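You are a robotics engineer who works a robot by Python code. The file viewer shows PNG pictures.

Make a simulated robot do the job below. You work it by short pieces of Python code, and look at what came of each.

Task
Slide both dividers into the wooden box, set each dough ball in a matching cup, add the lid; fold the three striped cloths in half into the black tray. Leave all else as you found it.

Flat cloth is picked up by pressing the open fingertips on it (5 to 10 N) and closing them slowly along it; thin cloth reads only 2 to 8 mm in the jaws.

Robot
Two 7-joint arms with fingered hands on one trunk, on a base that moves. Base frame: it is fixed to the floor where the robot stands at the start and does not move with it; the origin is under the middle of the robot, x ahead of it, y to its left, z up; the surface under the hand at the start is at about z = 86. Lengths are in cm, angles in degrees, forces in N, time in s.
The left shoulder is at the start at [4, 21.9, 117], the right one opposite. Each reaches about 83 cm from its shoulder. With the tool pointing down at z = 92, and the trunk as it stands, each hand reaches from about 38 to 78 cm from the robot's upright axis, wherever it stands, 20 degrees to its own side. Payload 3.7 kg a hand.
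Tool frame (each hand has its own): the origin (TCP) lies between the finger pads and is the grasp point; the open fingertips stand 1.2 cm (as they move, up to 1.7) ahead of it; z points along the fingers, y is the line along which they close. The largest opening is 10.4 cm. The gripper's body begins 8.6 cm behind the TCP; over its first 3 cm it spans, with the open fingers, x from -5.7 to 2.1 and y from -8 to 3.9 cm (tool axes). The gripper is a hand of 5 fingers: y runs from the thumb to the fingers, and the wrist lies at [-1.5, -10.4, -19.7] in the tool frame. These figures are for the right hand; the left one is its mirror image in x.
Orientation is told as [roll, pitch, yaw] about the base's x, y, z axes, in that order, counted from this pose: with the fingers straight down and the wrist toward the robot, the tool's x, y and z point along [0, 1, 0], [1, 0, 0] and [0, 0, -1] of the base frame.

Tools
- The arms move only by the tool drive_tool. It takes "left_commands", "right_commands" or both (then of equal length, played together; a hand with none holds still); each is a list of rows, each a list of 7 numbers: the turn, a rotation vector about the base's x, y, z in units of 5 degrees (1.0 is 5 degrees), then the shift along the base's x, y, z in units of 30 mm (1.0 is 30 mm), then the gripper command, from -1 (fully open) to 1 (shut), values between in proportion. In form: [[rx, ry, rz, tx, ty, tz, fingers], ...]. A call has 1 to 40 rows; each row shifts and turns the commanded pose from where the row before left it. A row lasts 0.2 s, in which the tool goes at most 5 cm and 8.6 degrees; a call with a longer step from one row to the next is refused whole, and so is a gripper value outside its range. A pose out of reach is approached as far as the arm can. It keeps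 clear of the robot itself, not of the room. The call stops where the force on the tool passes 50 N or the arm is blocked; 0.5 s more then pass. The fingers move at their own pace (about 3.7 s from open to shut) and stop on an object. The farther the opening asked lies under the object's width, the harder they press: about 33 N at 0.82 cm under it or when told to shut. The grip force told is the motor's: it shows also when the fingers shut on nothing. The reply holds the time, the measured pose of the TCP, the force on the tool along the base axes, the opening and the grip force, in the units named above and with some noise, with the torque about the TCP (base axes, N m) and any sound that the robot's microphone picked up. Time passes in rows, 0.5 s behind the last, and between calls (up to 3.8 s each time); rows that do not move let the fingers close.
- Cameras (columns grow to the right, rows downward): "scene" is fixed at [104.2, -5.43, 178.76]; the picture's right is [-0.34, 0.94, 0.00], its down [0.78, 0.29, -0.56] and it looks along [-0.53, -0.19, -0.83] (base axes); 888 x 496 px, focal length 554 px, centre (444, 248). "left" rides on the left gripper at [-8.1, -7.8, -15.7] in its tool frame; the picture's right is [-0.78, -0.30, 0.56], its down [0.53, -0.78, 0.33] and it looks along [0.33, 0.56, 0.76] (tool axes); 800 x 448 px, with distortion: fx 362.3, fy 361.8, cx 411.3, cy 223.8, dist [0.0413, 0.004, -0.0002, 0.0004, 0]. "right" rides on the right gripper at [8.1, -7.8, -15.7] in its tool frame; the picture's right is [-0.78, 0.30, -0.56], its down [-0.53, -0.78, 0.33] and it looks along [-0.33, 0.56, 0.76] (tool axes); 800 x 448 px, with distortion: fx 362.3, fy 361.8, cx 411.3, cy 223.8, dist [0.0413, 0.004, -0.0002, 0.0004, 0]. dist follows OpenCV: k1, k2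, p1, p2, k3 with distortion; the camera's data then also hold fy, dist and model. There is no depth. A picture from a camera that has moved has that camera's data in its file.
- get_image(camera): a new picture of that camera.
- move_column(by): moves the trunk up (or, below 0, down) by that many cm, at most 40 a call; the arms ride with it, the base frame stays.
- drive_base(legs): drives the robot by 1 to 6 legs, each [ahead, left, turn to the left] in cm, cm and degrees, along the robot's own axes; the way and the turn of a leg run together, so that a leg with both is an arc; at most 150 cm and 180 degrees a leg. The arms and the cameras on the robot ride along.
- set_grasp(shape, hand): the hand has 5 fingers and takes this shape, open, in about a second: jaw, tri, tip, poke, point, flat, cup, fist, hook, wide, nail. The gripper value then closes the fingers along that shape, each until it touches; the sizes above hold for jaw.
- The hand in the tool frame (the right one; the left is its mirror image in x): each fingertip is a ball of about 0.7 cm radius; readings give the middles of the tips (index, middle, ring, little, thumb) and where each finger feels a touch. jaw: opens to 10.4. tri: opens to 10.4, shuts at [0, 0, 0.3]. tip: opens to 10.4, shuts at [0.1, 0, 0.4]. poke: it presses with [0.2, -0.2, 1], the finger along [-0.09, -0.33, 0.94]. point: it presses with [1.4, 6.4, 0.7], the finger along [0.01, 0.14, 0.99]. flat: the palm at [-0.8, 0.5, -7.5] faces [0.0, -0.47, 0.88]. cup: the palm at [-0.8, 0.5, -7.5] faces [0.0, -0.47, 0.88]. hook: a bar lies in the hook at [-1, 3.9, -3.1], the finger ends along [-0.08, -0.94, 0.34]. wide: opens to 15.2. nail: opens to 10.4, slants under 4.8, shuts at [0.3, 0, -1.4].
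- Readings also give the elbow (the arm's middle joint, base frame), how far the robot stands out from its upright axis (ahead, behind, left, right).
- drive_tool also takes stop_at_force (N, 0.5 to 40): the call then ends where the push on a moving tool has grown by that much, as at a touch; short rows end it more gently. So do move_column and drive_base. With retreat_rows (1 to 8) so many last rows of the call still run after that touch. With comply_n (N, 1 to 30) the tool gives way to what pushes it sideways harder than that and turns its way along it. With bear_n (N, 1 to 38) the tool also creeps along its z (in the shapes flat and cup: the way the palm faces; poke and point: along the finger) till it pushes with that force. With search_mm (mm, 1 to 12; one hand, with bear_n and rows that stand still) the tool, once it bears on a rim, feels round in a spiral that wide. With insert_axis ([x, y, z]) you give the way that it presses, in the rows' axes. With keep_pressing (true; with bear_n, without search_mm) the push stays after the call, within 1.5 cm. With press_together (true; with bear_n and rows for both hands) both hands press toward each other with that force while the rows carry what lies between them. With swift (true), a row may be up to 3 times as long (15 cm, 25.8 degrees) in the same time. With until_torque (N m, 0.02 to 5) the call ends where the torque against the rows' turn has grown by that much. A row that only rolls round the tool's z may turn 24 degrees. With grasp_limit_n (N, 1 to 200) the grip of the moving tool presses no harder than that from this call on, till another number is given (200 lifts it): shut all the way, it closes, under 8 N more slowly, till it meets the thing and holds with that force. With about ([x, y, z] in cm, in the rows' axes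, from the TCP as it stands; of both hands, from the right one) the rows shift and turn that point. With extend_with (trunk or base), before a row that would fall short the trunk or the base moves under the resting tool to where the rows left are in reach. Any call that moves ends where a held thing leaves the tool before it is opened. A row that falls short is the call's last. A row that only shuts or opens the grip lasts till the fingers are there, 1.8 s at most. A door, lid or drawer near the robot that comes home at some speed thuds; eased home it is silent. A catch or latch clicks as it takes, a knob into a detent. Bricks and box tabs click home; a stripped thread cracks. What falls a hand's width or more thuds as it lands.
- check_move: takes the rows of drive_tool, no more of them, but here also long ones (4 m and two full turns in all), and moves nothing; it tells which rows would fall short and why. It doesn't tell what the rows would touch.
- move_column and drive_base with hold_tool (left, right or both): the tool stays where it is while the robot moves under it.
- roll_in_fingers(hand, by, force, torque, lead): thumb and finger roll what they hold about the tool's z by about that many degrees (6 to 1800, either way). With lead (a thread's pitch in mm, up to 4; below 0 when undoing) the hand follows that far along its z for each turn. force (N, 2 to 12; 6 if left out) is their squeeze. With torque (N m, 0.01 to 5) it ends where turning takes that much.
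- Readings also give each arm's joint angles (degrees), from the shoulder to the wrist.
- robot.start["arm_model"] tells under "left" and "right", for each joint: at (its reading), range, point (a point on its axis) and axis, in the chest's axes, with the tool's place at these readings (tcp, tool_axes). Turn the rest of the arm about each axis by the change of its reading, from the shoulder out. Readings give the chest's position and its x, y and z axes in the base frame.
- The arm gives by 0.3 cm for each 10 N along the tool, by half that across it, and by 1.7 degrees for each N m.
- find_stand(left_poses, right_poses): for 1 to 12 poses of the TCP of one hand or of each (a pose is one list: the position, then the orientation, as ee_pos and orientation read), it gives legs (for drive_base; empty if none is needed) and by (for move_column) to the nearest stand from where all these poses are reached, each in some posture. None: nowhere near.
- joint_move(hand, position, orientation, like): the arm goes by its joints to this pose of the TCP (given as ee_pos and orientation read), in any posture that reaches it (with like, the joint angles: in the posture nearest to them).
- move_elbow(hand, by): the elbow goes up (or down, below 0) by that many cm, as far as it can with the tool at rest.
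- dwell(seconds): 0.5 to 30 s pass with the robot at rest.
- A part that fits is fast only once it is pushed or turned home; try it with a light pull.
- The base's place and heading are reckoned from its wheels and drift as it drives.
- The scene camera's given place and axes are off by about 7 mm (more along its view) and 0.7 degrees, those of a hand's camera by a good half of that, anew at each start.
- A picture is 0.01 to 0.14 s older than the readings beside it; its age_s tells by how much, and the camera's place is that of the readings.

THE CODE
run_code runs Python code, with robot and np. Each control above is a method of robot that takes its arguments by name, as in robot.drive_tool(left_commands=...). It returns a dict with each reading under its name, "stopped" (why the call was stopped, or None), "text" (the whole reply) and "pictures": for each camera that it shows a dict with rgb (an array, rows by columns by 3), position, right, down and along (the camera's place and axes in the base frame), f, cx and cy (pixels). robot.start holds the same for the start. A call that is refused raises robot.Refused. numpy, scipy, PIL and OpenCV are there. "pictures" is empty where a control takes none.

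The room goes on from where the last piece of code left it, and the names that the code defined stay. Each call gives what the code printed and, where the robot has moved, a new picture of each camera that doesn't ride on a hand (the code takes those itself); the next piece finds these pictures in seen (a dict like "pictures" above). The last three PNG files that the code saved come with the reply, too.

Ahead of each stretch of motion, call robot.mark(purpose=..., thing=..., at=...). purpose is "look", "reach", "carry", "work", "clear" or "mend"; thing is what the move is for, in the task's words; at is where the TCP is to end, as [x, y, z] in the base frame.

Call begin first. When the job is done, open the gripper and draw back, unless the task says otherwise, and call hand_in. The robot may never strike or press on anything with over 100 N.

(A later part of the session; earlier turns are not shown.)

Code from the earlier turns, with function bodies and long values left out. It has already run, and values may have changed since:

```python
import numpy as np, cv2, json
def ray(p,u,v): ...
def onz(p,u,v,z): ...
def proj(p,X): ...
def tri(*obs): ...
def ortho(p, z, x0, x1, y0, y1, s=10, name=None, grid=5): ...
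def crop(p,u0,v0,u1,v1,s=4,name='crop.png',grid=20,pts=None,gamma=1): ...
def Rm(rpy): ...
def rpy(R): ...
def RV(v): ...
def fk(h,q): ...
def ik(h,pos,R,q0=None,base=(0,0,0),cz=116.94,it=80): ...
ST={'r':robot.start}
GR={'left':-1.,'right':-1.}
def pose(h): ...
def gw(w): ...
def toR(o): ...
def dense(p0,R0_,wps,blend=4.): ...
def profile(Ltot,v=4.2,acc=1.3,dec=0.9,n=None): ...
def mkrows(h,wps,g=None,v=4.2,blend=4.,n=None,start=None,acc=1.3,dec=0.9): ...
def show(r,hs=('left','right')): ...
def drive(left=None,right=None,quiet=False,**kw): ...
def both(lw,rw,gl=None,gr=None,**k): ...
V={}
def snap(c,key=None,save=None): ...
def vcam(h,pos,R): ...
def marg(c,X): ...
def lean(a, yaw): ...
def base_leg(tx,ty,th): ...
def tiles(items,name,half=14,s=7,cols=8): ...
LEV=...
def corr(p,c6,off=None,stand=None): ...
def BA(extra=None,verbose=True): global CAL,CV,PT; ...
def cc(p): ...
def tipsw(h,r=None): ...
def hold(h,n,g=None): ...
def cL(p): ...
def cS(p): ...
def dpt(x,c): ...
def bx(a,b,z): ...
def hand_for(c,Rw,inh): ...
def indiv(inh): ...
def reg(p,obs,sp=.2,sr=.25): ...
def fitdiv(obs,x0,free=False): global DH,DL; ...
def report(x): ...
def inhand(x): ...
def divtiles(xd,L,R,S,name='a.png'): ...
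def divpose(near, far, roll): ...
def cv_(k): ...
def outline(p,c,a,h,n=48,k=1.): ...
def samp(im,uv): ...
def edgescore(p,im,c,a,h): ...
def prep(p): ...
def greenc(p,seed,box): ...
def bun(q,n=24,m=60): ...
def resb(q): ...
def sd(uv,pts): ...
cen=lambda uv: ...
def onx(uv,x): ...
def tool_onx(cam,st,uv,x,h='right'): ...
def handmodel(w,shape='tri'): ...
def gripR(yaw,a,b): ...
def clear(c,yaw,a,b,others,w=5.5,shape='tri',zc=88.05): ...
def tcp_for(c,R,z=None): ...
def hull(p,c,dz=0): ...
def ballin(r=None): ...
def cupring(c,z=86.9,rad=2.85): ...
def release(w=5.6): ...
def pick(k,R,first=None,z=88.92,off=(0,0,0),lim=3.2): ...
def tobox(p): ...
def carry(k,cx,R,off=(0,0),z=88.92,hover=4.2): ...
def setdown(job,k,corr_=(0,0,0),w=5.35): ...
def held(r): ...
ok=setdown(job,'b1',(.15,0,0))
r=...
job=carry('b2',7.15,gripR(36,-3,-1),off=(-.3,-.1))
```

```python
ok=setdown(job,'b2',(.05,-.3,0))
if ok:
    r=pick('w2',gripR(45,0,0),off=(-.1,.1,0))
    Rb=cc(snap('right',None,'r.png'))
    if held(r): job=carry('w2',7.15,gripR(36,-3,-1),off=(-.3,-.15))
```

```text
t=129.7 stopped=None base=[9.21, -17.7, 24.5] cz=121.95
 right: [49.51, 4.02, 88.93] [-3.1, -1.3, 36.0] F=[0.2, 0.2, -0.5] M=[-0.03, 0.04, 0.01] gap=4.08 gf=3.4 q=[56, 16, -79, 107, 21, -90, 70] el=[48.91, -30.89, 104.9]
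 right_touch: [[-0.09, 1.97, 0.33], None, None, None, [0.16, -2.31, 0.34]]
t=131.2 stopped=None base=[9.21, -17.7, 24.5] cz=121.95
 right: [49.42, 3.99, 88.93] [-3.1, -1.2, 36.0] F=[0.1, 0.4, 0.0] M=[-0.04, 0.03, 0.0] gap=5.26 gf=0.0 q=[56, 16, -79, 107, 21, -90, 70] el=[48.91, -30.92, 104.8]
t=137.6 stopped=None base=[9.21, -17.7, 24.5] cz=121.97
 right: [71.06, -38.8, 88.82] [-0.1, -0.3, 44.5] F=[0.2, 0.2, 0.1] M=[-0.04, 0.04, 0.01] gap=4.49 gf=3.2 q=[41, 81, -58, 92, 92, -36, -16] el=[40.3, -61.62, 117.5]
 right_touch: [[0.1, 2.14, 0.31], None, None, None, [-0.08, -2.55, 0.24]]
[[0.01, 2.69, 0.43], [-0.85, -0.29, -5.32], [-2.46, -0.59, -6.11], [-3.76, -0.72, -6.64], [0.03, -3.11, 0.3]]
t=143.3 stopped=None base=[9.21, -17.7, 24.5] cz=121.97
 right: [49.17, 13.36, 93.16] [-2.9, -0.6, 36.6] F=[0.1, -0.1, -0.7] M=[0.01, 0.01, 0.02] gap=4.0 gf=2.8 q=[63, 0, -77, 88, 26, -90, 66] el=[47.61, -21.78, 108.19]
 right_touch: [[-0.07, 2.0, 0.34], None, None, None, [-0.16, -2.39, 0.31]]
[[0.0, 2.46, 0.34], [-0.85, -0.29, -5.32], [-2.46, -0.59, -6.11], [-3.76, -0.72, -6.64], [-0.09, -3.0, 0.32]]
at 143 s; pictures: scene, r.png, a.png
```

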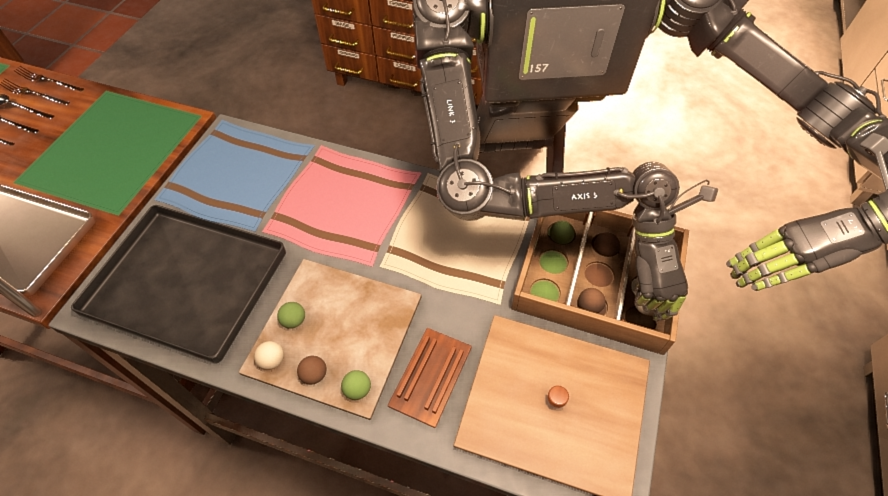

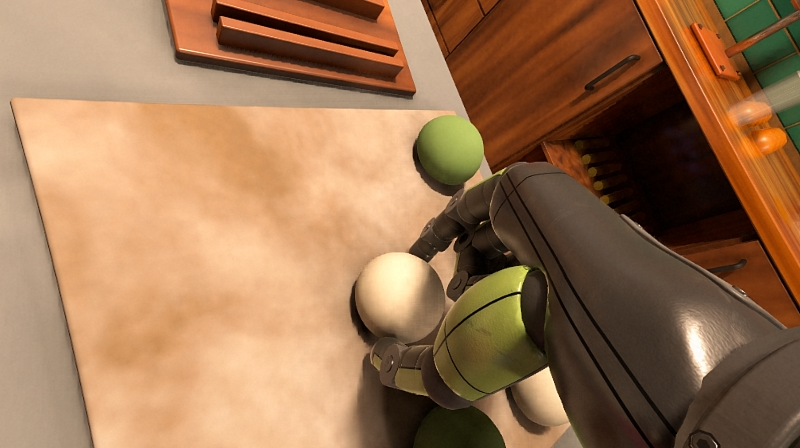

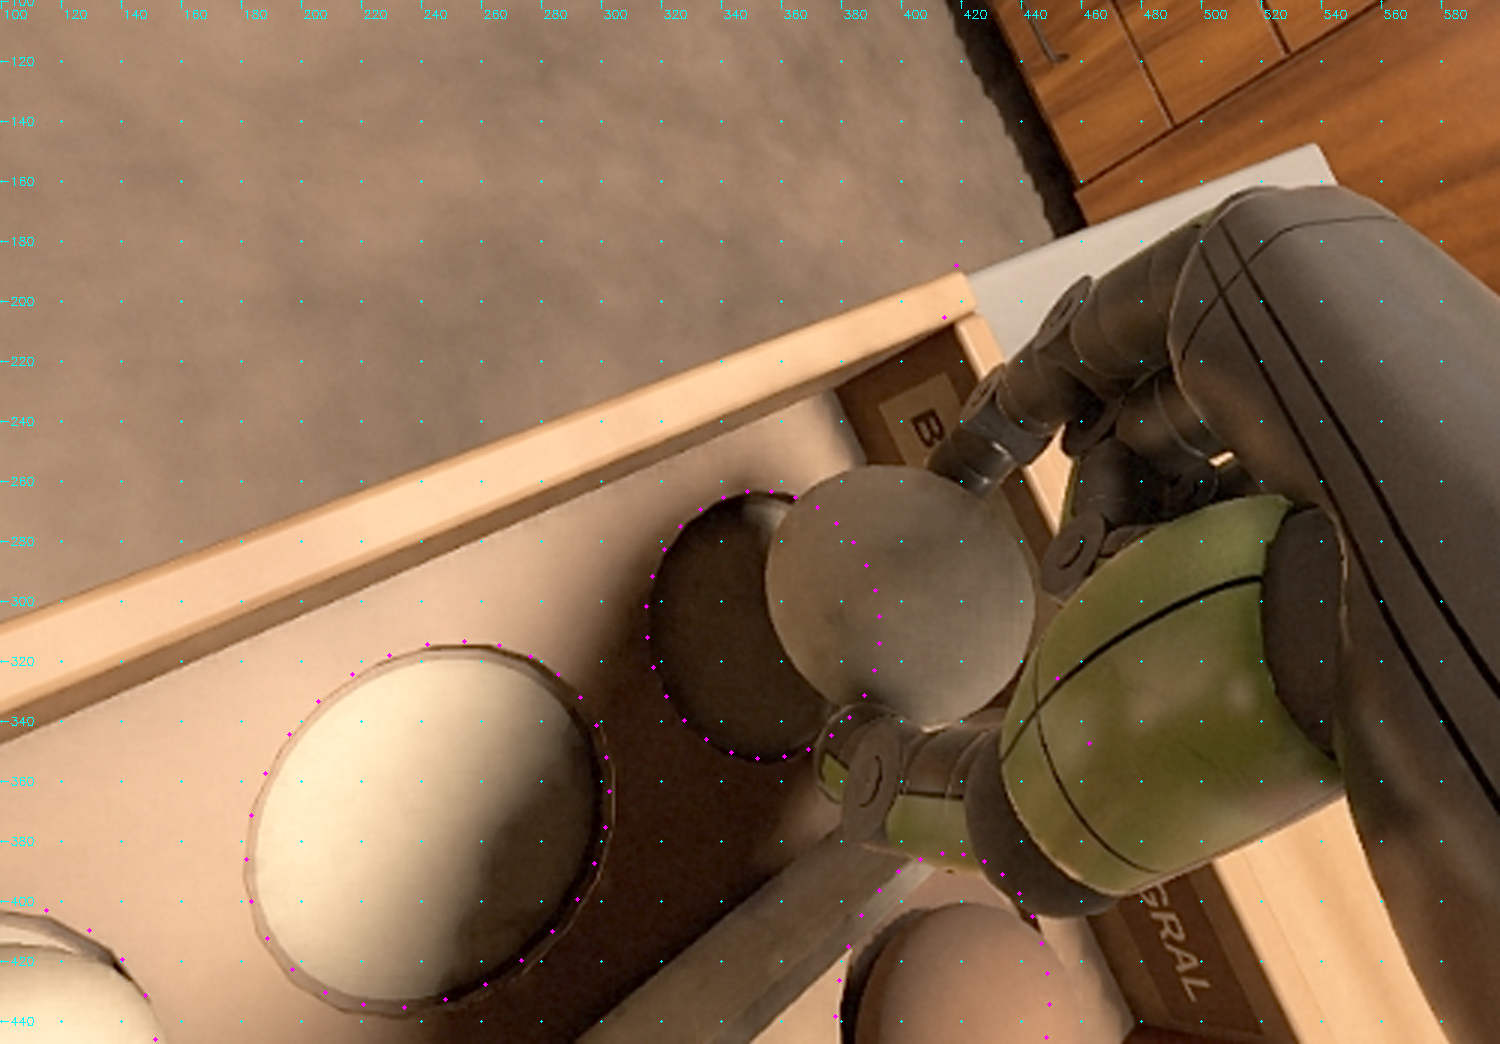

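```python
ok=setdown(job,'w2',(.05,-.15,0))
if ok:
    r=pick('g2',gripR(40,0,0),off=(-.15,.15,0))
    Rb=cc(snap('right',None,'r.png'))
    if held(r): job=carry('g2',7.15,gripR(36,-4,-1),off=(-.3,-.05))
```

```text
t=145.4 stopped=None base=[9.21, -17.7, 24.5] cz=121.97
 right: [49.24, 13.28, 88.99] [-3.2, -1.0, 36.1] F=[-0.1, 0.4, -0.3] M=[-0.07, 0.0, -0.02] gap=4.1 gf=3.1 q=[59, 0, -79, 86, 22, -85, 68] el=[46.71, -22.3, 106.2]
 right_touch: [[0.12, 2.04, 0.28], None, None, None, [-0.19, -2.33, 0.44]]
t=146.8 stopped=None base=[9.21, -17.7, 24.5] cz=121.97
 right: [49.22, 13.29, 88.98] [-3.1, -1.0, 36.1] F=[0.0, 0.1, 0.2] M=[-0.03, 0.02, 0.01] gap=5.36 gf=0.1 q=[59, 0, -79, 86, 22, -85, 68] el=[46.71, -22.3, 106.2]
t=154.3 stopped=None base=[9.21, -17.7, 24.5] cz=121.98
 right: [71.11, -46.97, 88.91] [0.0, 0.0, 39.5] F=[0.0, 0.0, 0.0] M=[-0.01, 0.0, 0.01] gap=4.29 gf=3.3 q=[40, 88, -63, 86, 109, -32, -30] el=[38.09, -63.29, 120.3]
 right_touch: [[0.16, 2.21, 0.41], None, None, None, [-0.09, -2.53, 0.23]]
[[0.03, 2.74, 0.41], [-0.98, -0.39, -5.21], [-2.53, -0.58, -6.03], [-3.59, -0.69, -6.61], [-0.08, -3.11, 0.31]]
t=159.6 stopped=None base=[9.21, -17.7, 24.5] cz=122.0
 right: [49.38, -4.45, 93.16] [-3.7, -1.2, 36.2] F=[0.1, 0.4, -0.4] M=[-0.06, 0.02, -0.01] gap=3.98 gf=2.4 q=[55, 29, -73, 125, 25, -97, 68] el=[49.8, -38.19, 105.9]
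 right_touch: [[0.08, 1.97, 0.4], None, None, None, [0.02, -2.45, 0.29]]
[[-0.03, 2.56, 0.34], [-0.93, -0.32, -5.2], [-2.53, -0.58, -6.03], [-3.73, -0.64, -6.68], [0.12, -2.97, 0.29]]
at 160 s; pictures: scene, r.png, a.png
```

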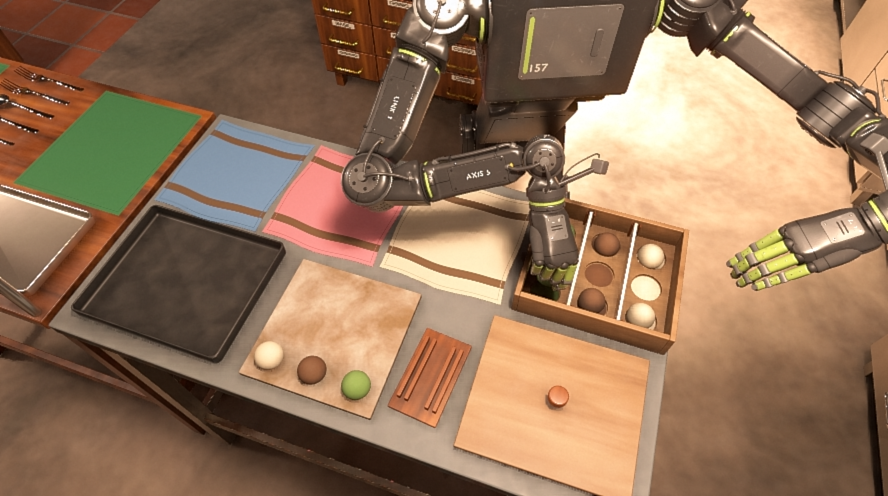

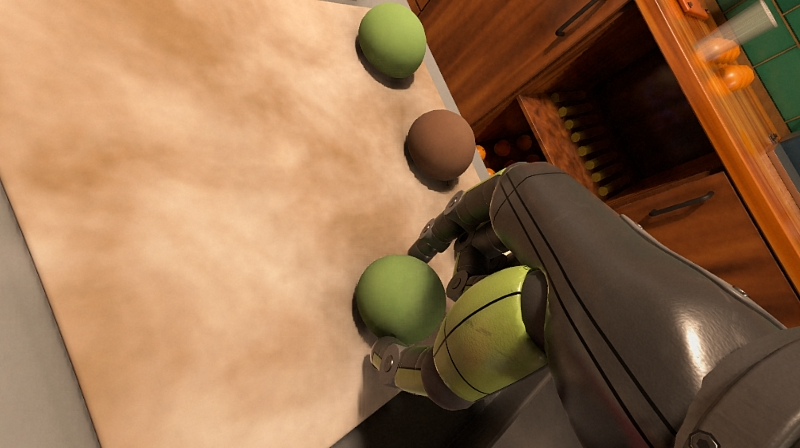

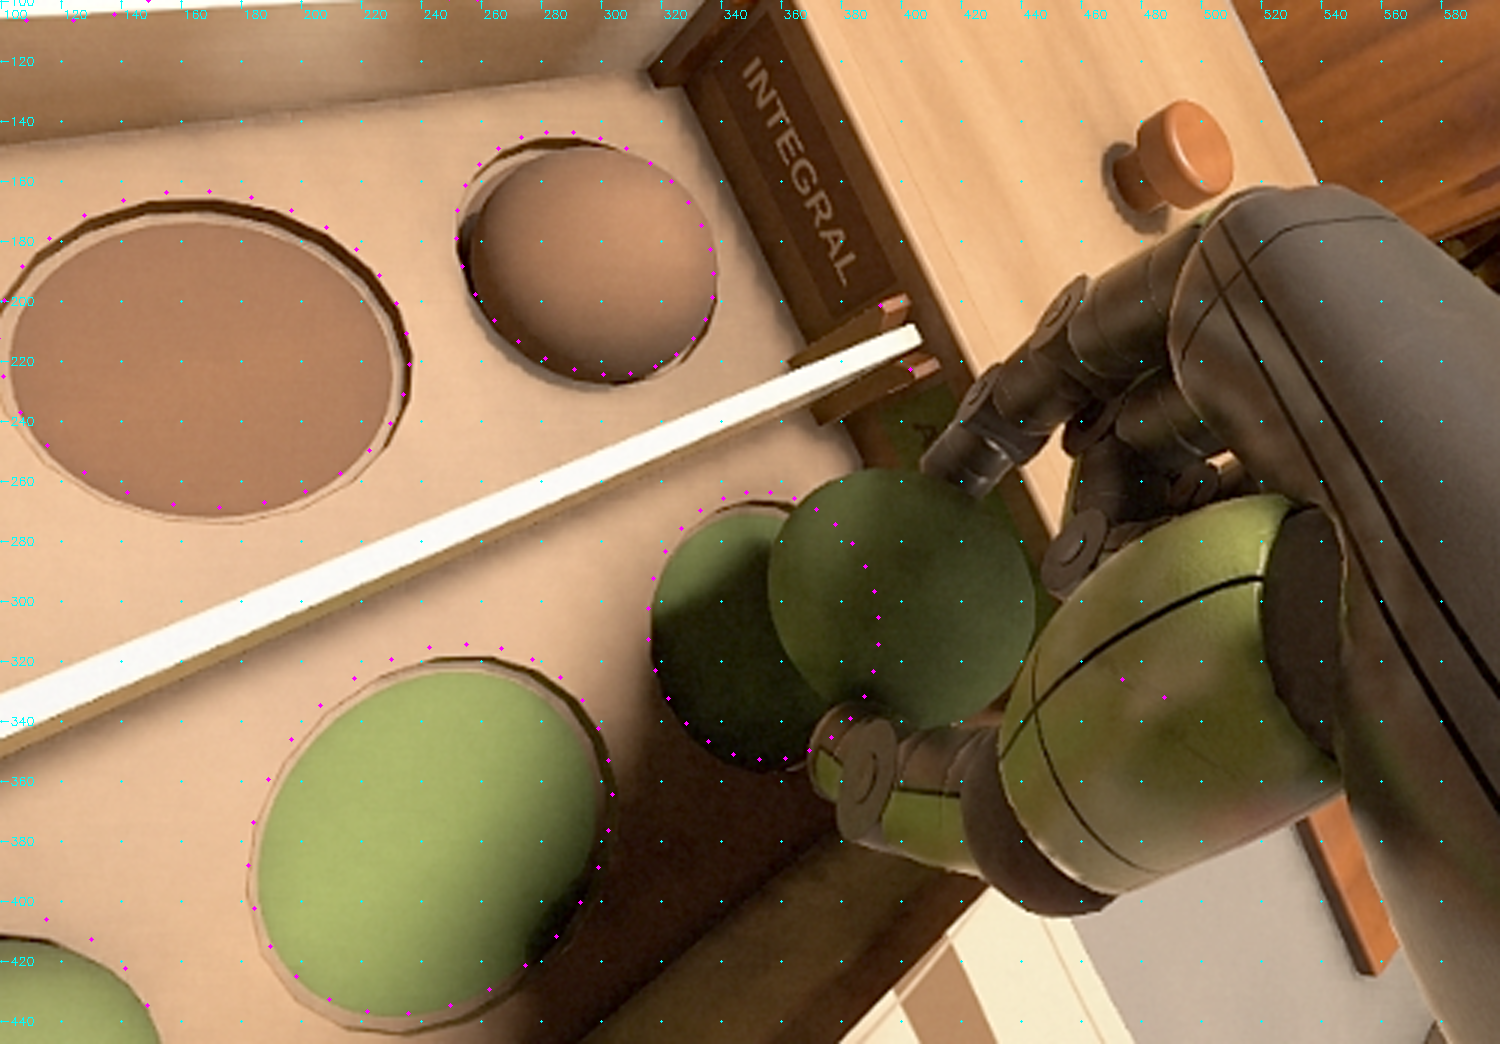

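```python
ok=setdown(job,'g2',(0,-.22,0))
if ok:
    r=pick('g3',gripR(40,0,0),off=(-.15,.15,0))
    Rb=cc(snap('right',None,'r.png'))
    if held(r): job=carry('g3',0,gripR(37,-2,-1),off=(0,-.1))
```

```text
t=161.9 stopped=None base=[9.21, -17.7, 24.5] cz=122.02
 right: [49.53, -4.68, 88.91] [-4.2, -1.0, 36.3] F=[0.0, 0.2, -0.4] M=[-0.03, 0.02, 0.01] gap=4.02 gf=2.9 q=[51, 30, -77, 122, 20, -91, 68] el=[48.88, -39.2, 104.61]
 right_touch: [[0.1, 2.03, 0.37], None, None, None, [-0.08, -2.32, 0.25]]
t=163.5 stopped=None base=[9.21, -17.7, 24.5] cz=122.02
 right: [49.53, -4.68, 88.93] [-4.2, -1.0, 36.3] F=[0.1, 0.2, 0.3] M=[-0.05, 0.04, 0.01] gap=5.3 gf=0.0 q=[51, 30, -77, 122, 20, -91, 68] el=[48.88, -39.2, 104.61]
 left_mean force: [-0.01, -0.12, -0.13]
 right_mean force: [0.15, 0.25, 0.12]
t=169.5 stopped=None base=[9.21, -17.7, 24.5] cz=122.04
 right: [79.18, -30.11, 88.87] [0.0, 0.0, 39.6] F=[0.1, 0.3, 0.1] M=[-0.04, 0.02, 0.0] gap=4.46 gf=3.4 q=[52, 59, -56, 74, 76, -48, -6] el=[46.89, -53.31, 112.01]
 right_touch: [[0.14, 2.27, 0.3], None, None, None, [-0.3, -2.49, 0.18]]
[[-0.16, 2.93, 0.28], [-0.89, -0.38, -5.32], [-2.49, -0.55, -6.01], [-3.61, -0.69, -6.64], [-0.01, -3.13, 0.33]]
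t=174.6 stopped=None base=[9.21, -17.7, 24.5] cz=121.97
 right: [42.43, -4.62, 93.02] [-2.2, -0.9, 37.4] F=[0.1, 0.0, -0.6] M=[0.0, 0.01, 0.01] gap=4.36 gf=3.5 q=[53, 24, -78, 133, 21, -105, 75] el=[48.9, -35.81, 104.3]
 right_touch: [[0.1, 2.17, 0.35], None, None, None, [-0.25, -2.4, 0.14]]
[[-0.02, 2.69, 0.46], [-0.89, -0.38, -5.32], [-2.49, -0.55, -6.01], [-3.61, -0.69, -6.64], [-0.06, -2.98, 0.27]]
at 175 s; pictures: scene, r.png, a.png
```

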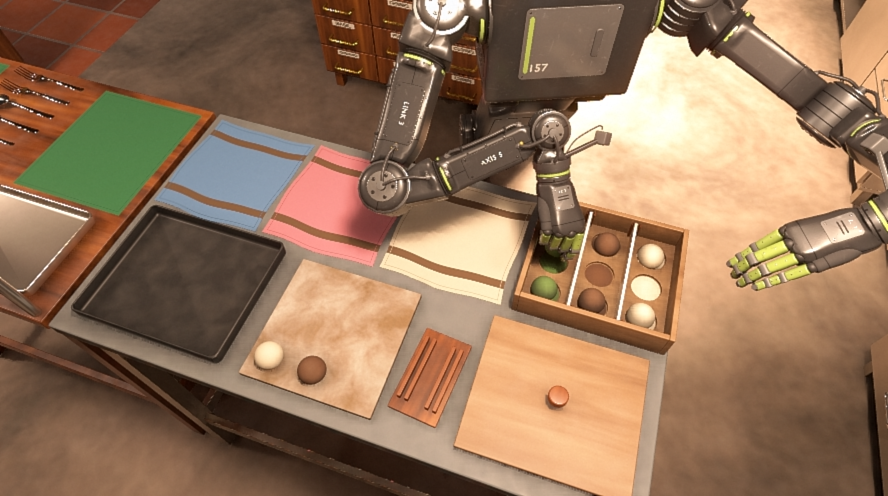

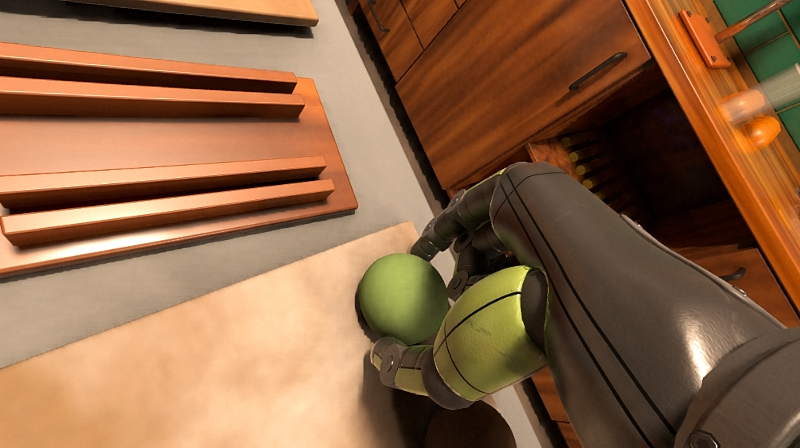

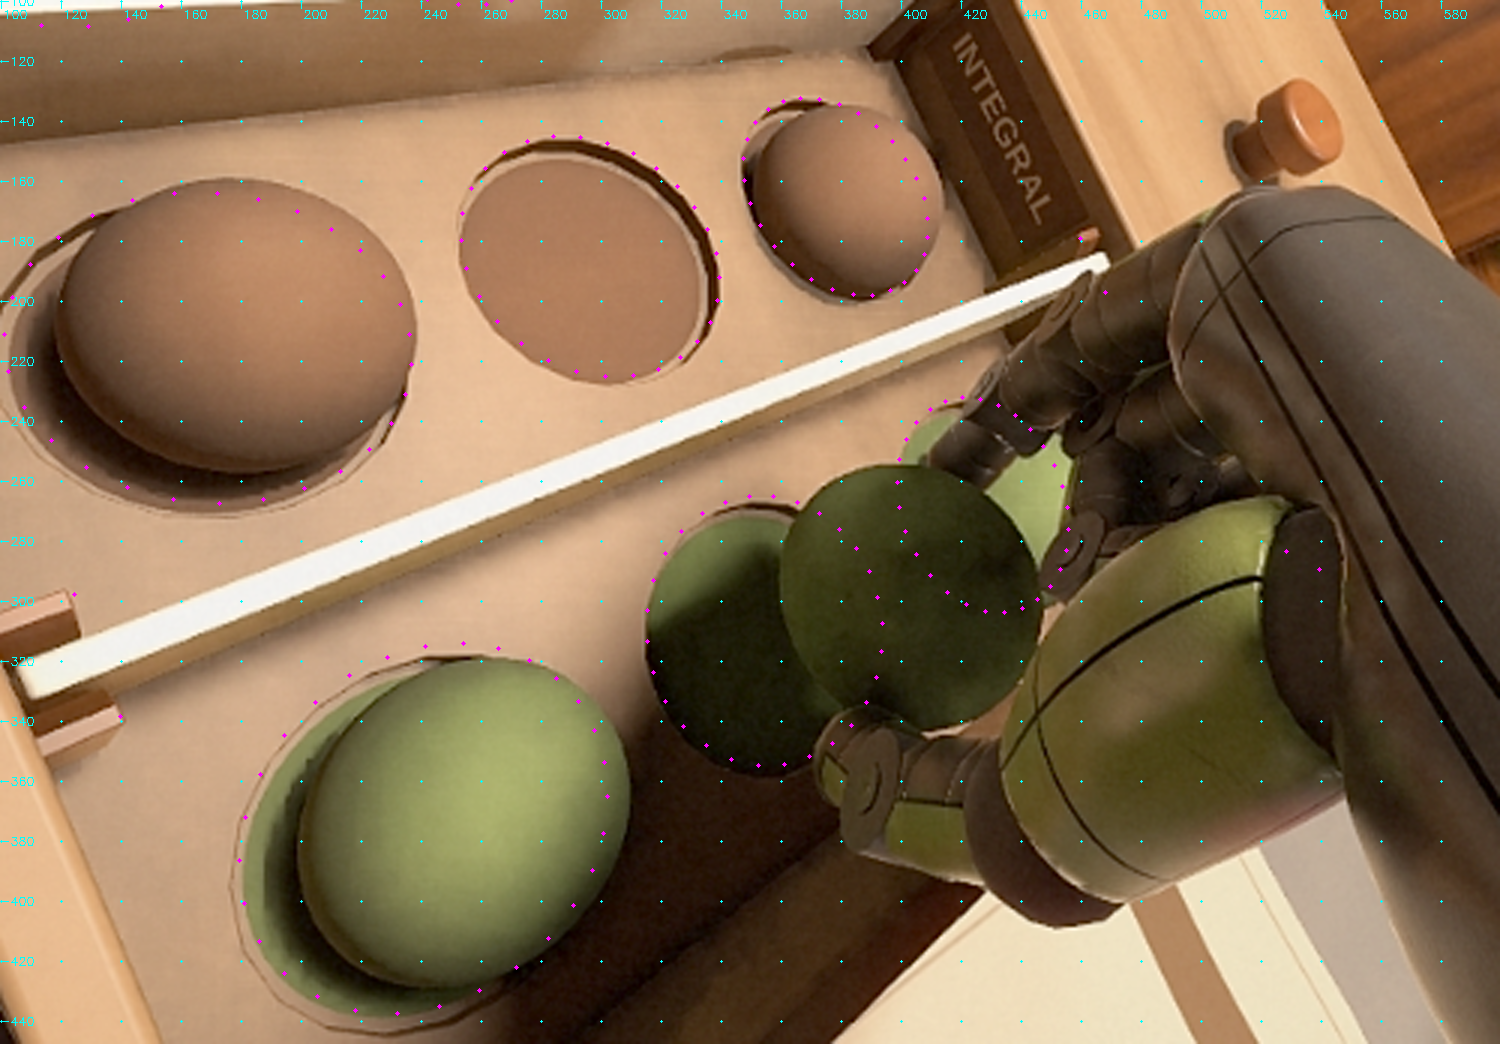

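```python
ok=setdown(job,'g3',(-.05,-.05,0),w=5.5)
if ok:
    r=pick('b3',gripR(38,0,0),off=(-.1,.05,0))
    if held(r): job=carry('b3',0,gripR(36,-2,-1),off=(0,-.1))
```

```text
t=176.7 stopped=None base=[9.21, -17.7, 24.5] cz=121.98
 right: [42.51, -4.59, 88.95] [-1.9, -0.9, 36.9] F=[0.0, 0.2, -0.4] M=[-0.03, 0.01, 0.01] gap=4.36 gf=3.7 q=[49, 26, -83, 130, 15, -99, 76] el=[48.03, -37.3, 103.0]
 right_touch: [[0.14, 2.11, 0.41], None, None, None, [-0.23, -2.45, 0.19]]
t=178.1 stopped=None base=[9.21, -17.7, 24.5] cz=121.98
 right: [42.51, -4.58, 89.0] [-1.8, -1.0, 36.9] F=[0.0, 0.3, 0.3] M=[-0.06, 0.02, 0.0] gap=5.43 gf=0.0 q=[49, 26, -83, 130, 15, -99, 76] el=[48.0, -37.2, 103.0]
 left_mean force: [-0.02, -0.21, -0.14]
 right_mean force: [0.05, 0.23, 0.09]
t=184.7 stopped=None base=[9.21, -17.7, 24.5] cz=121.95
 right: [79.35, -38.56, 88.78] [0.1, -0.2, 37.8] F=[0.5, 0.0, 0.7] M=[-0.04, 0.04, 0.02] gap=4.52 gf=3.4 q=[48, 67, -55, 71, 88, -45, -18] el=[44.69, -56.79, 113.5]
 right_touch: [[-0.01, 2.46, 0.25], None, None, None, [0.07, -2.49, 0.26]]
[[-0.04, 2.86, 0.36], [-0.9, -0.35, -5.32], [-2.36, -0.56, -6.06], [-3.63, -0.7, -6.61], [-0.03, -3.1, 0.28]]
t=190.2 stopped=None base=[9.21, -17.7, 24.5] cz=122.01
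 right: [42.5, 4.32, 93.18] [-2.1, -0.8, 36.4] F=[0.1, 0.0, -0.3] M=[-0.02, 0.03, 0.02] gap=4.06 gf=3.1 q=[64, 10, -85, 116, 28, -100, 82] el=[49.89, -27.3, 108.29]
 right_touch: [[-0.04, 2.21, 0.39], None, None, None, [0.08, -2.22, 0.32]]
[[0.06, 2.73, 0.42], [-0.88, -0.37, -5.36], [-2.36, -0.56, -6.06], [-3.63, -0.7, -6.61], [-0.01, -2.91, 0.33]]
at 190 s; pictures: scene, a.png
```

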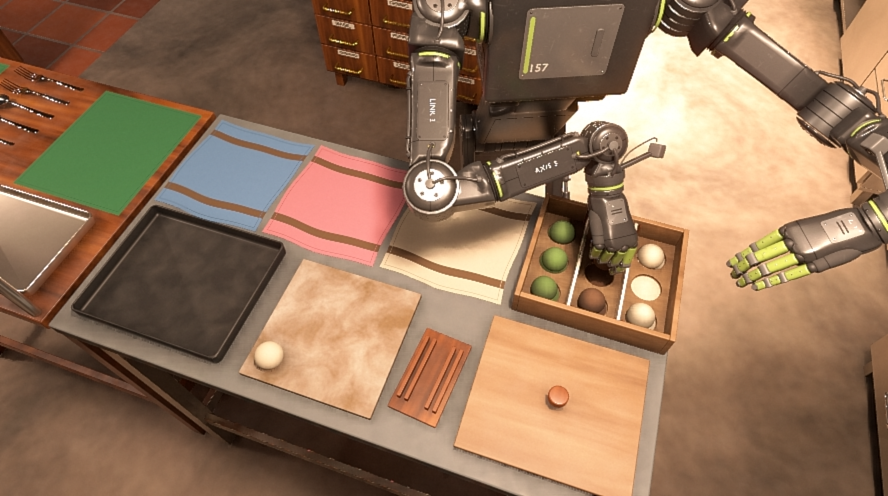

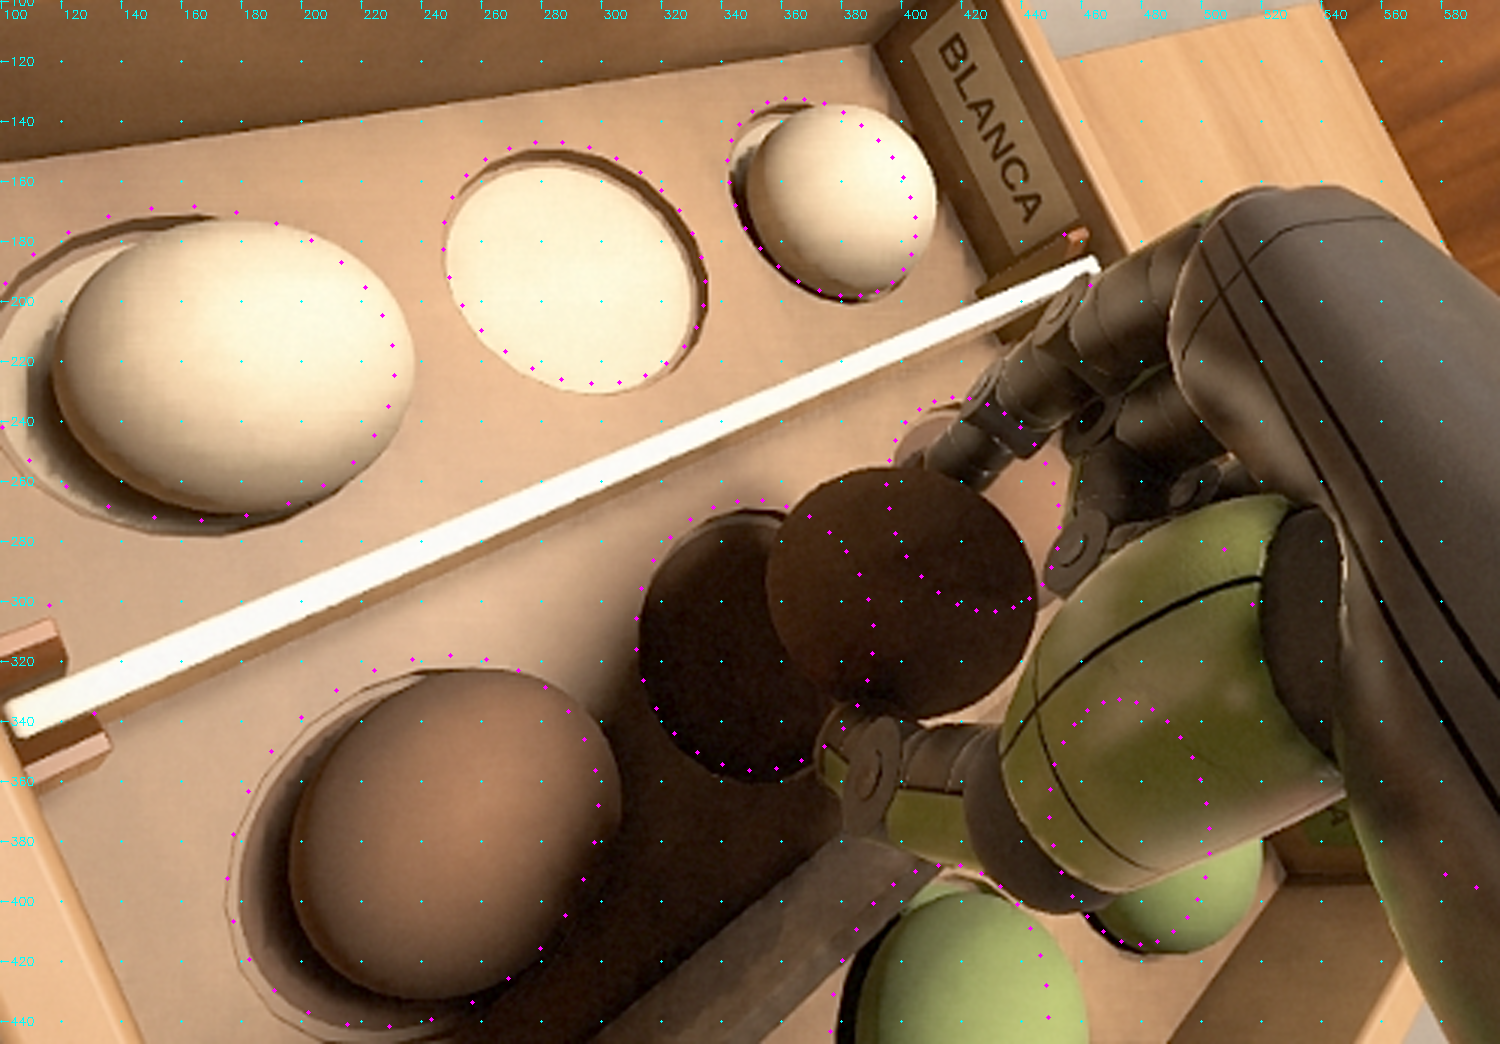

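```python
ok=setdown(job,'b3',(0,-.2,0),w=5.5)
if ok:
    r=pick('w3',gripR(36,0,0),off=(-.15,.1,0))
    if held(r): job=carry('w3',0,gripR(36,-2,-1),off=(0,-.1))
```

```text
t=192.6 stopped=None base=[9.21, -17.7, 24.5] cz=122.01
 right: [42.38, 4.11, 88.93] [-2.3, -1.1, 35.9] F=[0.0, 0.1, -0.1] M=[-0.05, 0.03, 0.01] gap=4.04 gf=3.0 q=[60, 11, -89, 113, 22, -96, 84] el=[49.0, -28.11, 106.2]
 right_touch: [[-0.06, 2.19, 0.43], None, None, None, [0.07, -2.33, 0.4]]
t=193.9 stopped=None base=[9.21, -17.7, 24.5] cz=122.01
 right: [42.45, 4.16, 88.94] [-2.3, -1.1, 35.9] F=[0.0, 0.1, 0.2] M=[-0.02, 0.01, 0.01] gap=5.62 gf=0.1 q=[60, 11, -89, 113, 22, -96, 84] el=[49.0, -28.11, 106.2]
t=201.4 stopped=None base=[9.21, -17.7, 24.5] cz=121.97
 right: [79.51, -47.0, 88.84] [0.2, -0.2, 35.7] F=[0.1, 0.0, 0.3] M=[-0.02, 0.02, 0.03] gap=4.28 gf=3.2 q=[54, 73, -66, 63, 106, -42, -34] el=[43.51, -58.79, 116.11]
 right_touch: [[-0.1, 2.11, 0.44], None, None, None, [0.1, -2.68, 0.3]]
[[0.1, 2.72, 0.46], [-0.9, -0.41, -5.37], [-2.49, -0.63, -6.11], [-3.65, -0.72, -6.54], [-0.01, -3.17, 0.29]]
t=207.9 stopped=None base=[9.21, -17.7, 24.5] cz=121.97
 right: [42.41, 13.43, 93.12] [-1.8, -1.0, 36.3] F=[0.1, 0.0, 0.0] M=[-0.02, 0.05, 0.02] gap=3.99 gf=2.9 q=[71, -3, -89, 95, 33, -92, 84] el=[48.11, -19.7, 111.9]
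 right_touch: [[-0.12, 1.98, 0.39], None, None, None, [0.09, -2.39, 0.36]]
[[-0.01, 2.45, 0.43], [-0.88, -0.33, -5.44], [-2.56, -0.62, -6.09], [-3.65, -0.72, -6.54], [-0.02, -3.0, 0.33]]
at 208 s; pictures: scene, a.png
```

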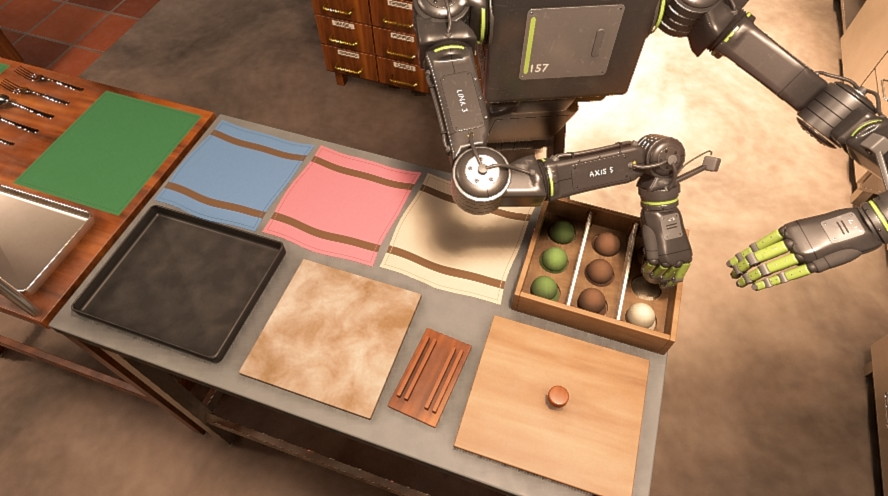

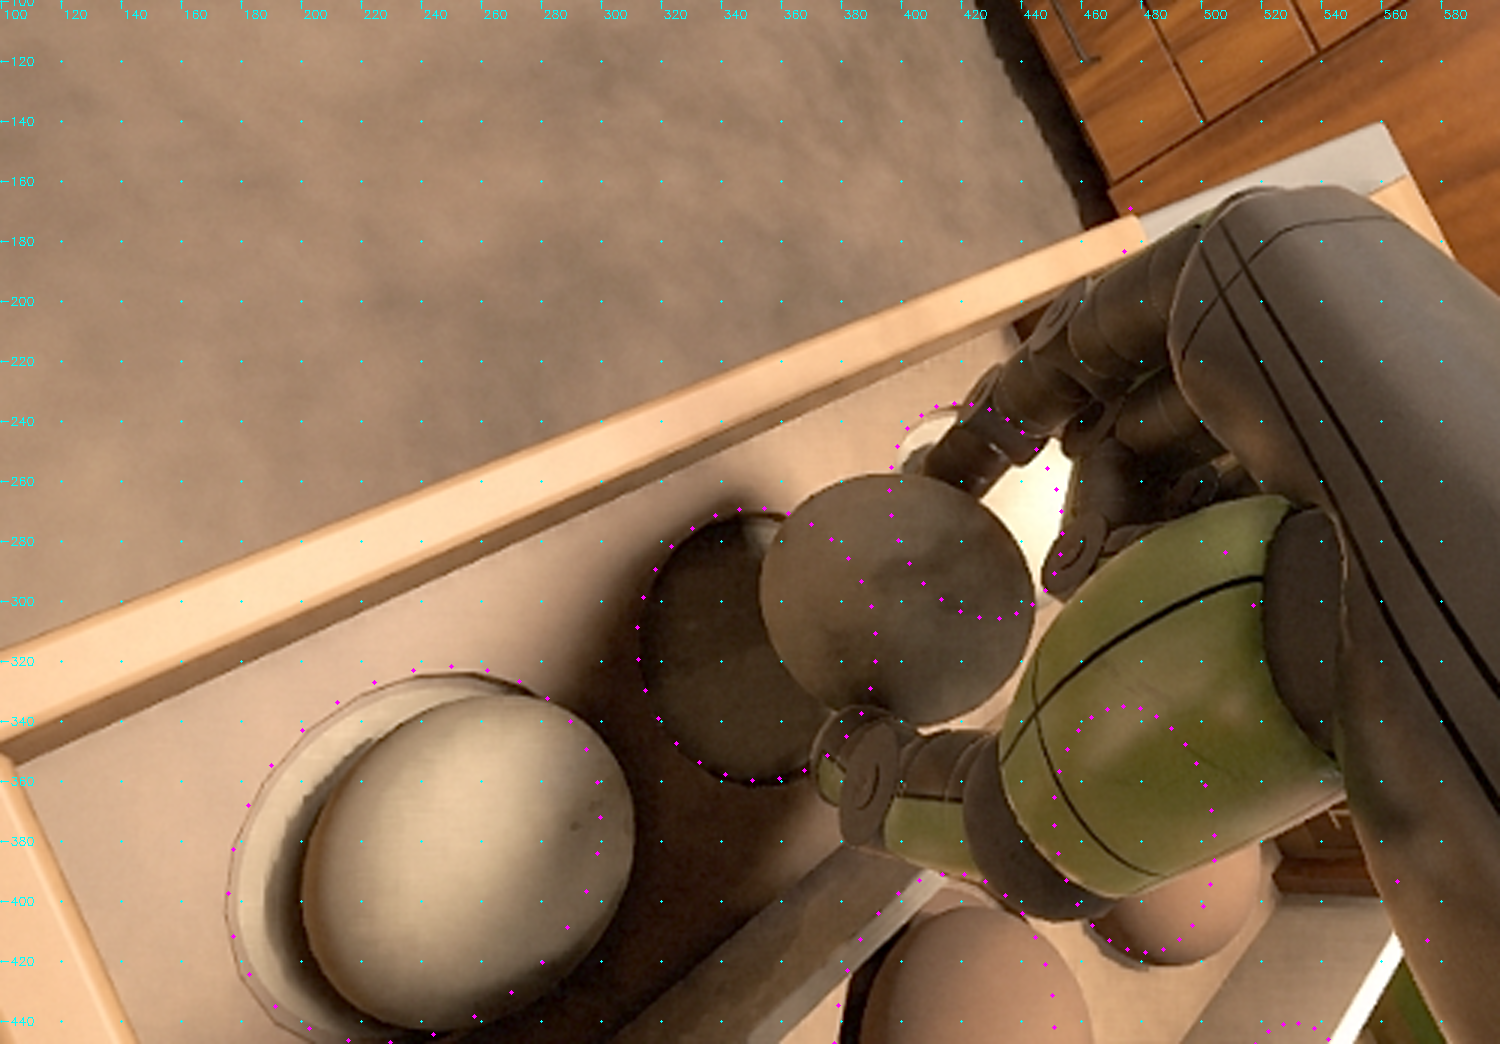

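```python
ok=setdown(job,'w3',(0.05,-.2,0),w=5.5)
if ok:
    p_,R_=pose('right'); RK=gripR(60,0,0)
    r=drive(right=mkrows('right',[(p_+[0,0,5],None),(p_+[5,-2,9],gripR(42,0,0))],blend=2.5),quiet=True)
    robot.mark(purpose="reach",thing="lid",at=[69.7,2.33,88.8])
    r=robot.set_grasp(shape='tri',hand='right'); ST['r']=r; GR['right']=-1.
    rows=mkrows('right',[([69.7,2.33,97],RK),([69.7,2.33,93],RK)],g=gw(5.2),blend=3)
    r=drive(right=rows); print(r['right_fingertips'])
    Rb=cc(snap('right','R30','r.png')); Lb=cL(snap('left','L30')); Sb=cS(snap('scene','S30'))
    pts=np.vstack([cupring(bx(a,b,0)) for a in(-7.15,0,7.15) for b in(8.95,0,-8.95)]+[np.array([PT[k] for k in LEV['box']])])
    crop(Lb,440,0,800,310,3,'a.png',0,pts=proj(Lb,pts))
    crop(Sb,505,185,700,360,6,'b.png',0,pts=np.vstack([hull(Sb,bx(a,b,0)) for a in(-7.15,0,7.15) for b in(8.95,0,-8.95)]))
```

```text
t=210.1 stopped=None base=[9.21, -17.7, 24.5] cz=121.97
 right: [42.46, 13.24, 88.92] [-1.9, -0.9, 35.8] F=[0.1, 0.0, -0.2] M=[-0.01, 0.03, 0.03] gap=3.99 gf=3.3 q=[67, -3, -93, 92, 29, -88, 85] el=[47.39, -20.19, 109.59]
 right_touch: [[-0.1, 1.95, 0.33], None, None, None, [0.07, -2.42, 0.41]]
t=211.8 stopped=None base=[9.21, -17.7, 24.5] cz=121.97
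 right: [42.38, 13.1, 88.95] [-1.9, -0.8, 35.8] F=[-0.1, 0.2, 0.4] M=[-0.03, 0.01, 0.02] gap=5.56 gf=0.0 q=[67, -3, -93, 93, 29, -88, 85] el=[47.4, -20.31, 109.62]
t=217.3 stopped=None base=[9.21, -17.7, 24.5] cz=122.03
 right: [69.8, 2.24, 92.96] [0.3, 0.2, 59.8] F=[0.3, 0.2, 0.2] M=[-0.03, 0.05, 0.04] gap=5.17 gf=0.2 q=[73, 25, -77, 71, 67, -53, 11] el=[53.2, -34.29, 113.72]
[[0.83, 3.24, 0.43], [-0.92, 3.24, 0.35], [-2.47, -0.7, -5.53], [-3.61, -0.91, -6.22], [-0.02, -3.42, 0.3]]
at 217 s; pictures: scene, r.png, a.png, b.png
```

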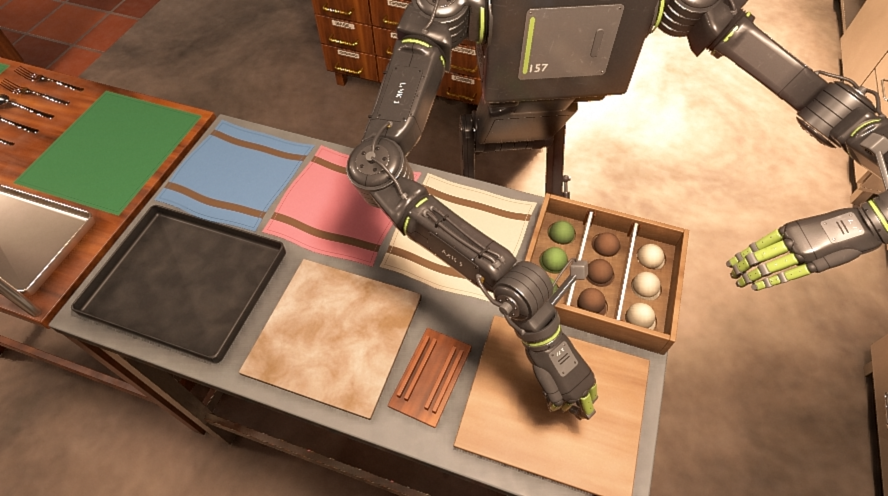

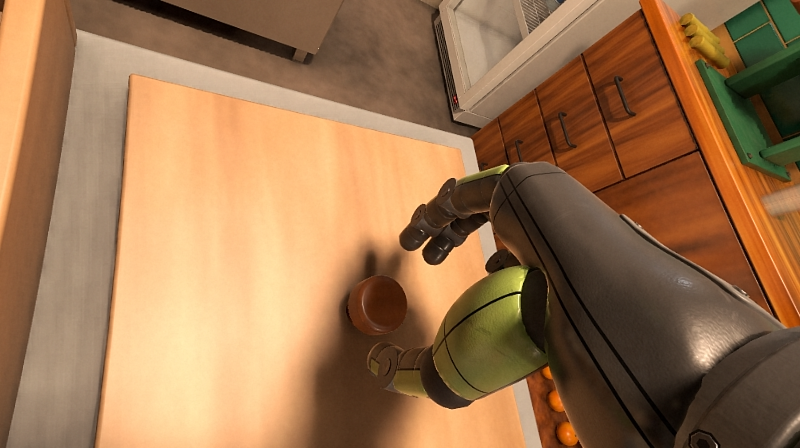

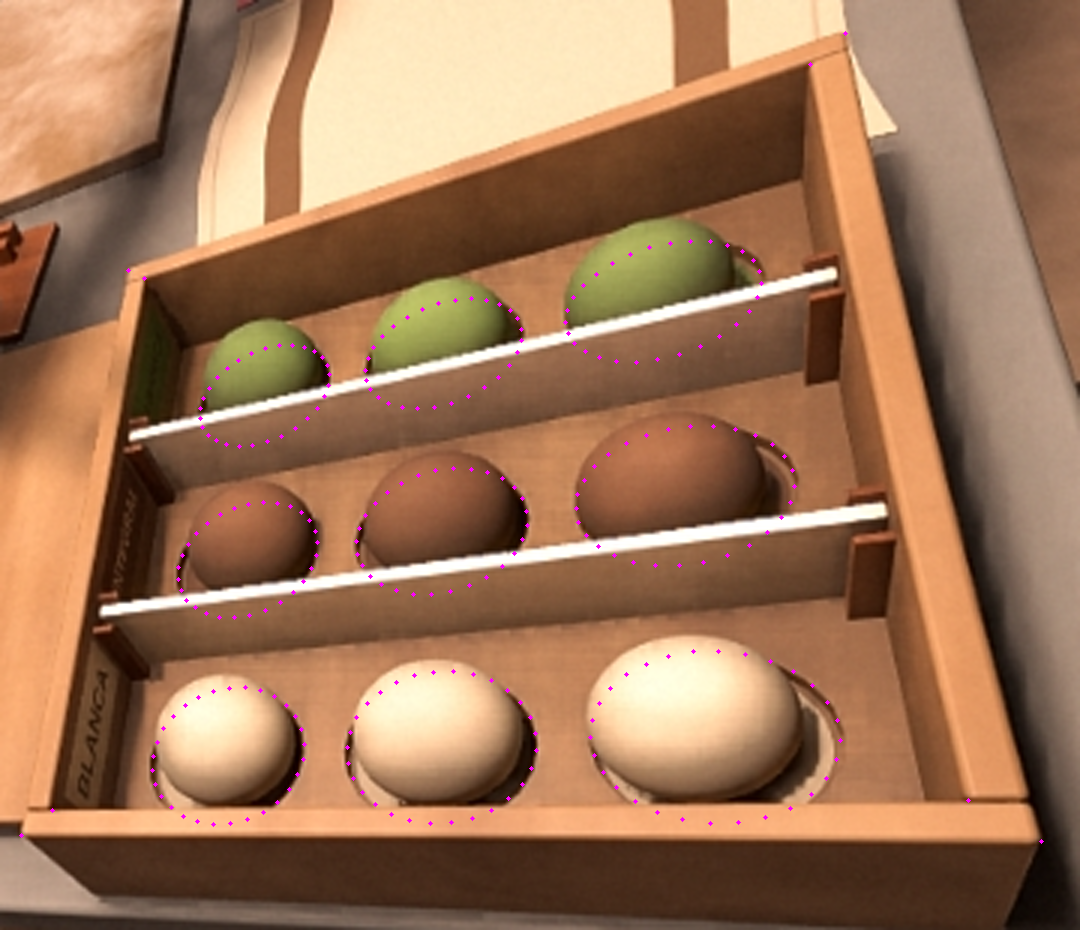

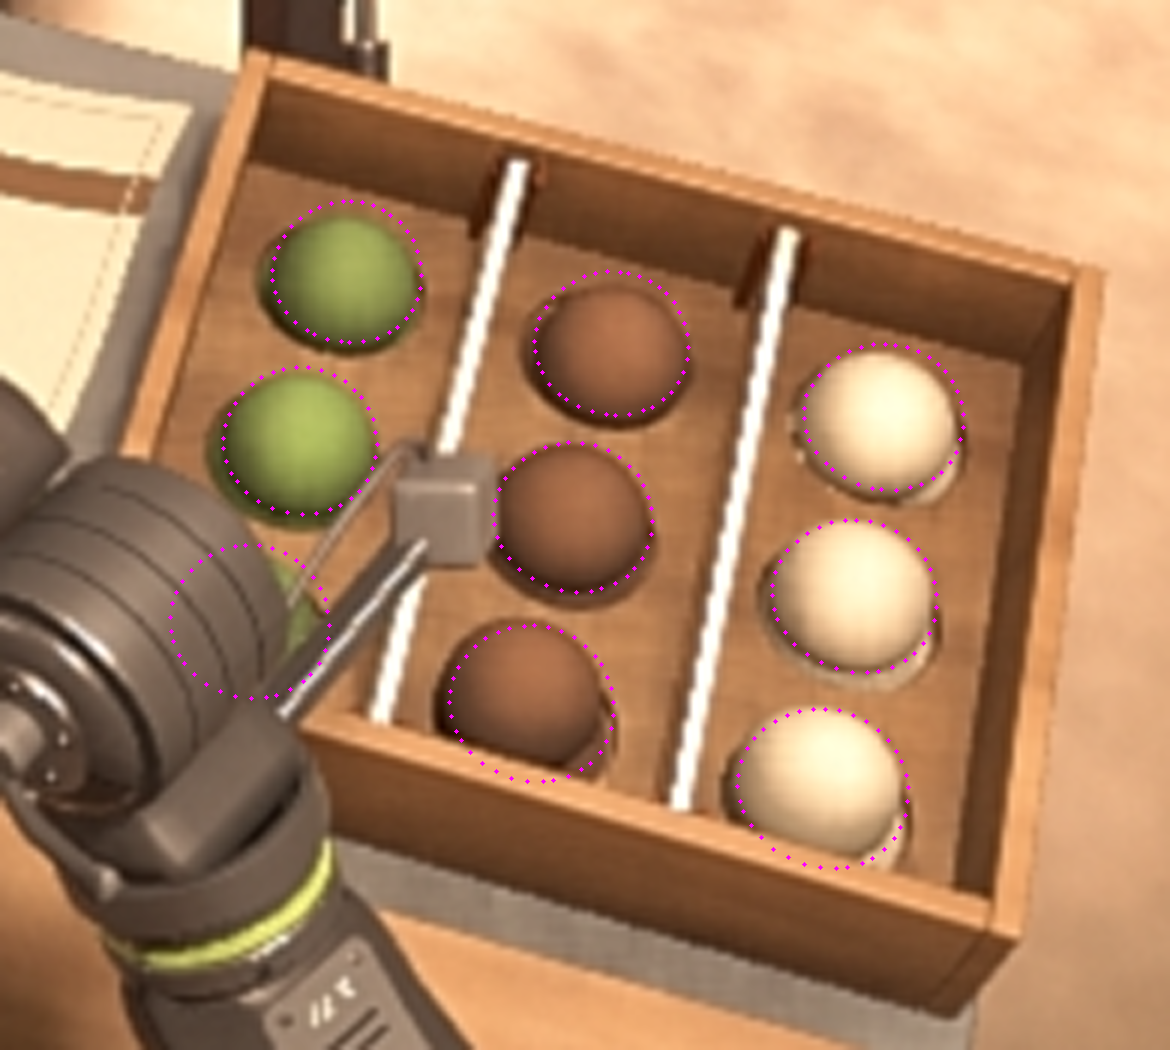

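```python
R30r,o30=reg(Rb,[('lidNL',(130,73.5)),('lidFL',(461,149.5)),('knob',(383.5,302))])
print(proj(Rb,PT['knob']),PT['knob'],np.mean([PT[k] for k in LEV['lid']],0))
crop(Rb,330,250,440,360,6,'a.png',10,pts=proj(Rb,cupring(PT['knob'],PT['knob'][2],1.5)),gamma=.6)
crop(V['Rhg3'],480,100,580,200,7,'b.png',10,gamma=.7)
kn=PT['knob']-o30[:3]; print(kn)
```

```text
reg [-0.    0.14 -0.17  0.23  0.18 -0.24] [ 0.6 -0.4 -0.5 -0.3 -0.4  0.6]
[[380.47401377 300.24705701]] [69.68790604  2.3537616  89.63868318] [69.74181557  2.3444201  86.76029538]
[69.69014915  2.21036368 89.80525225]
at 217 s; pictures: a.png, b.png
```

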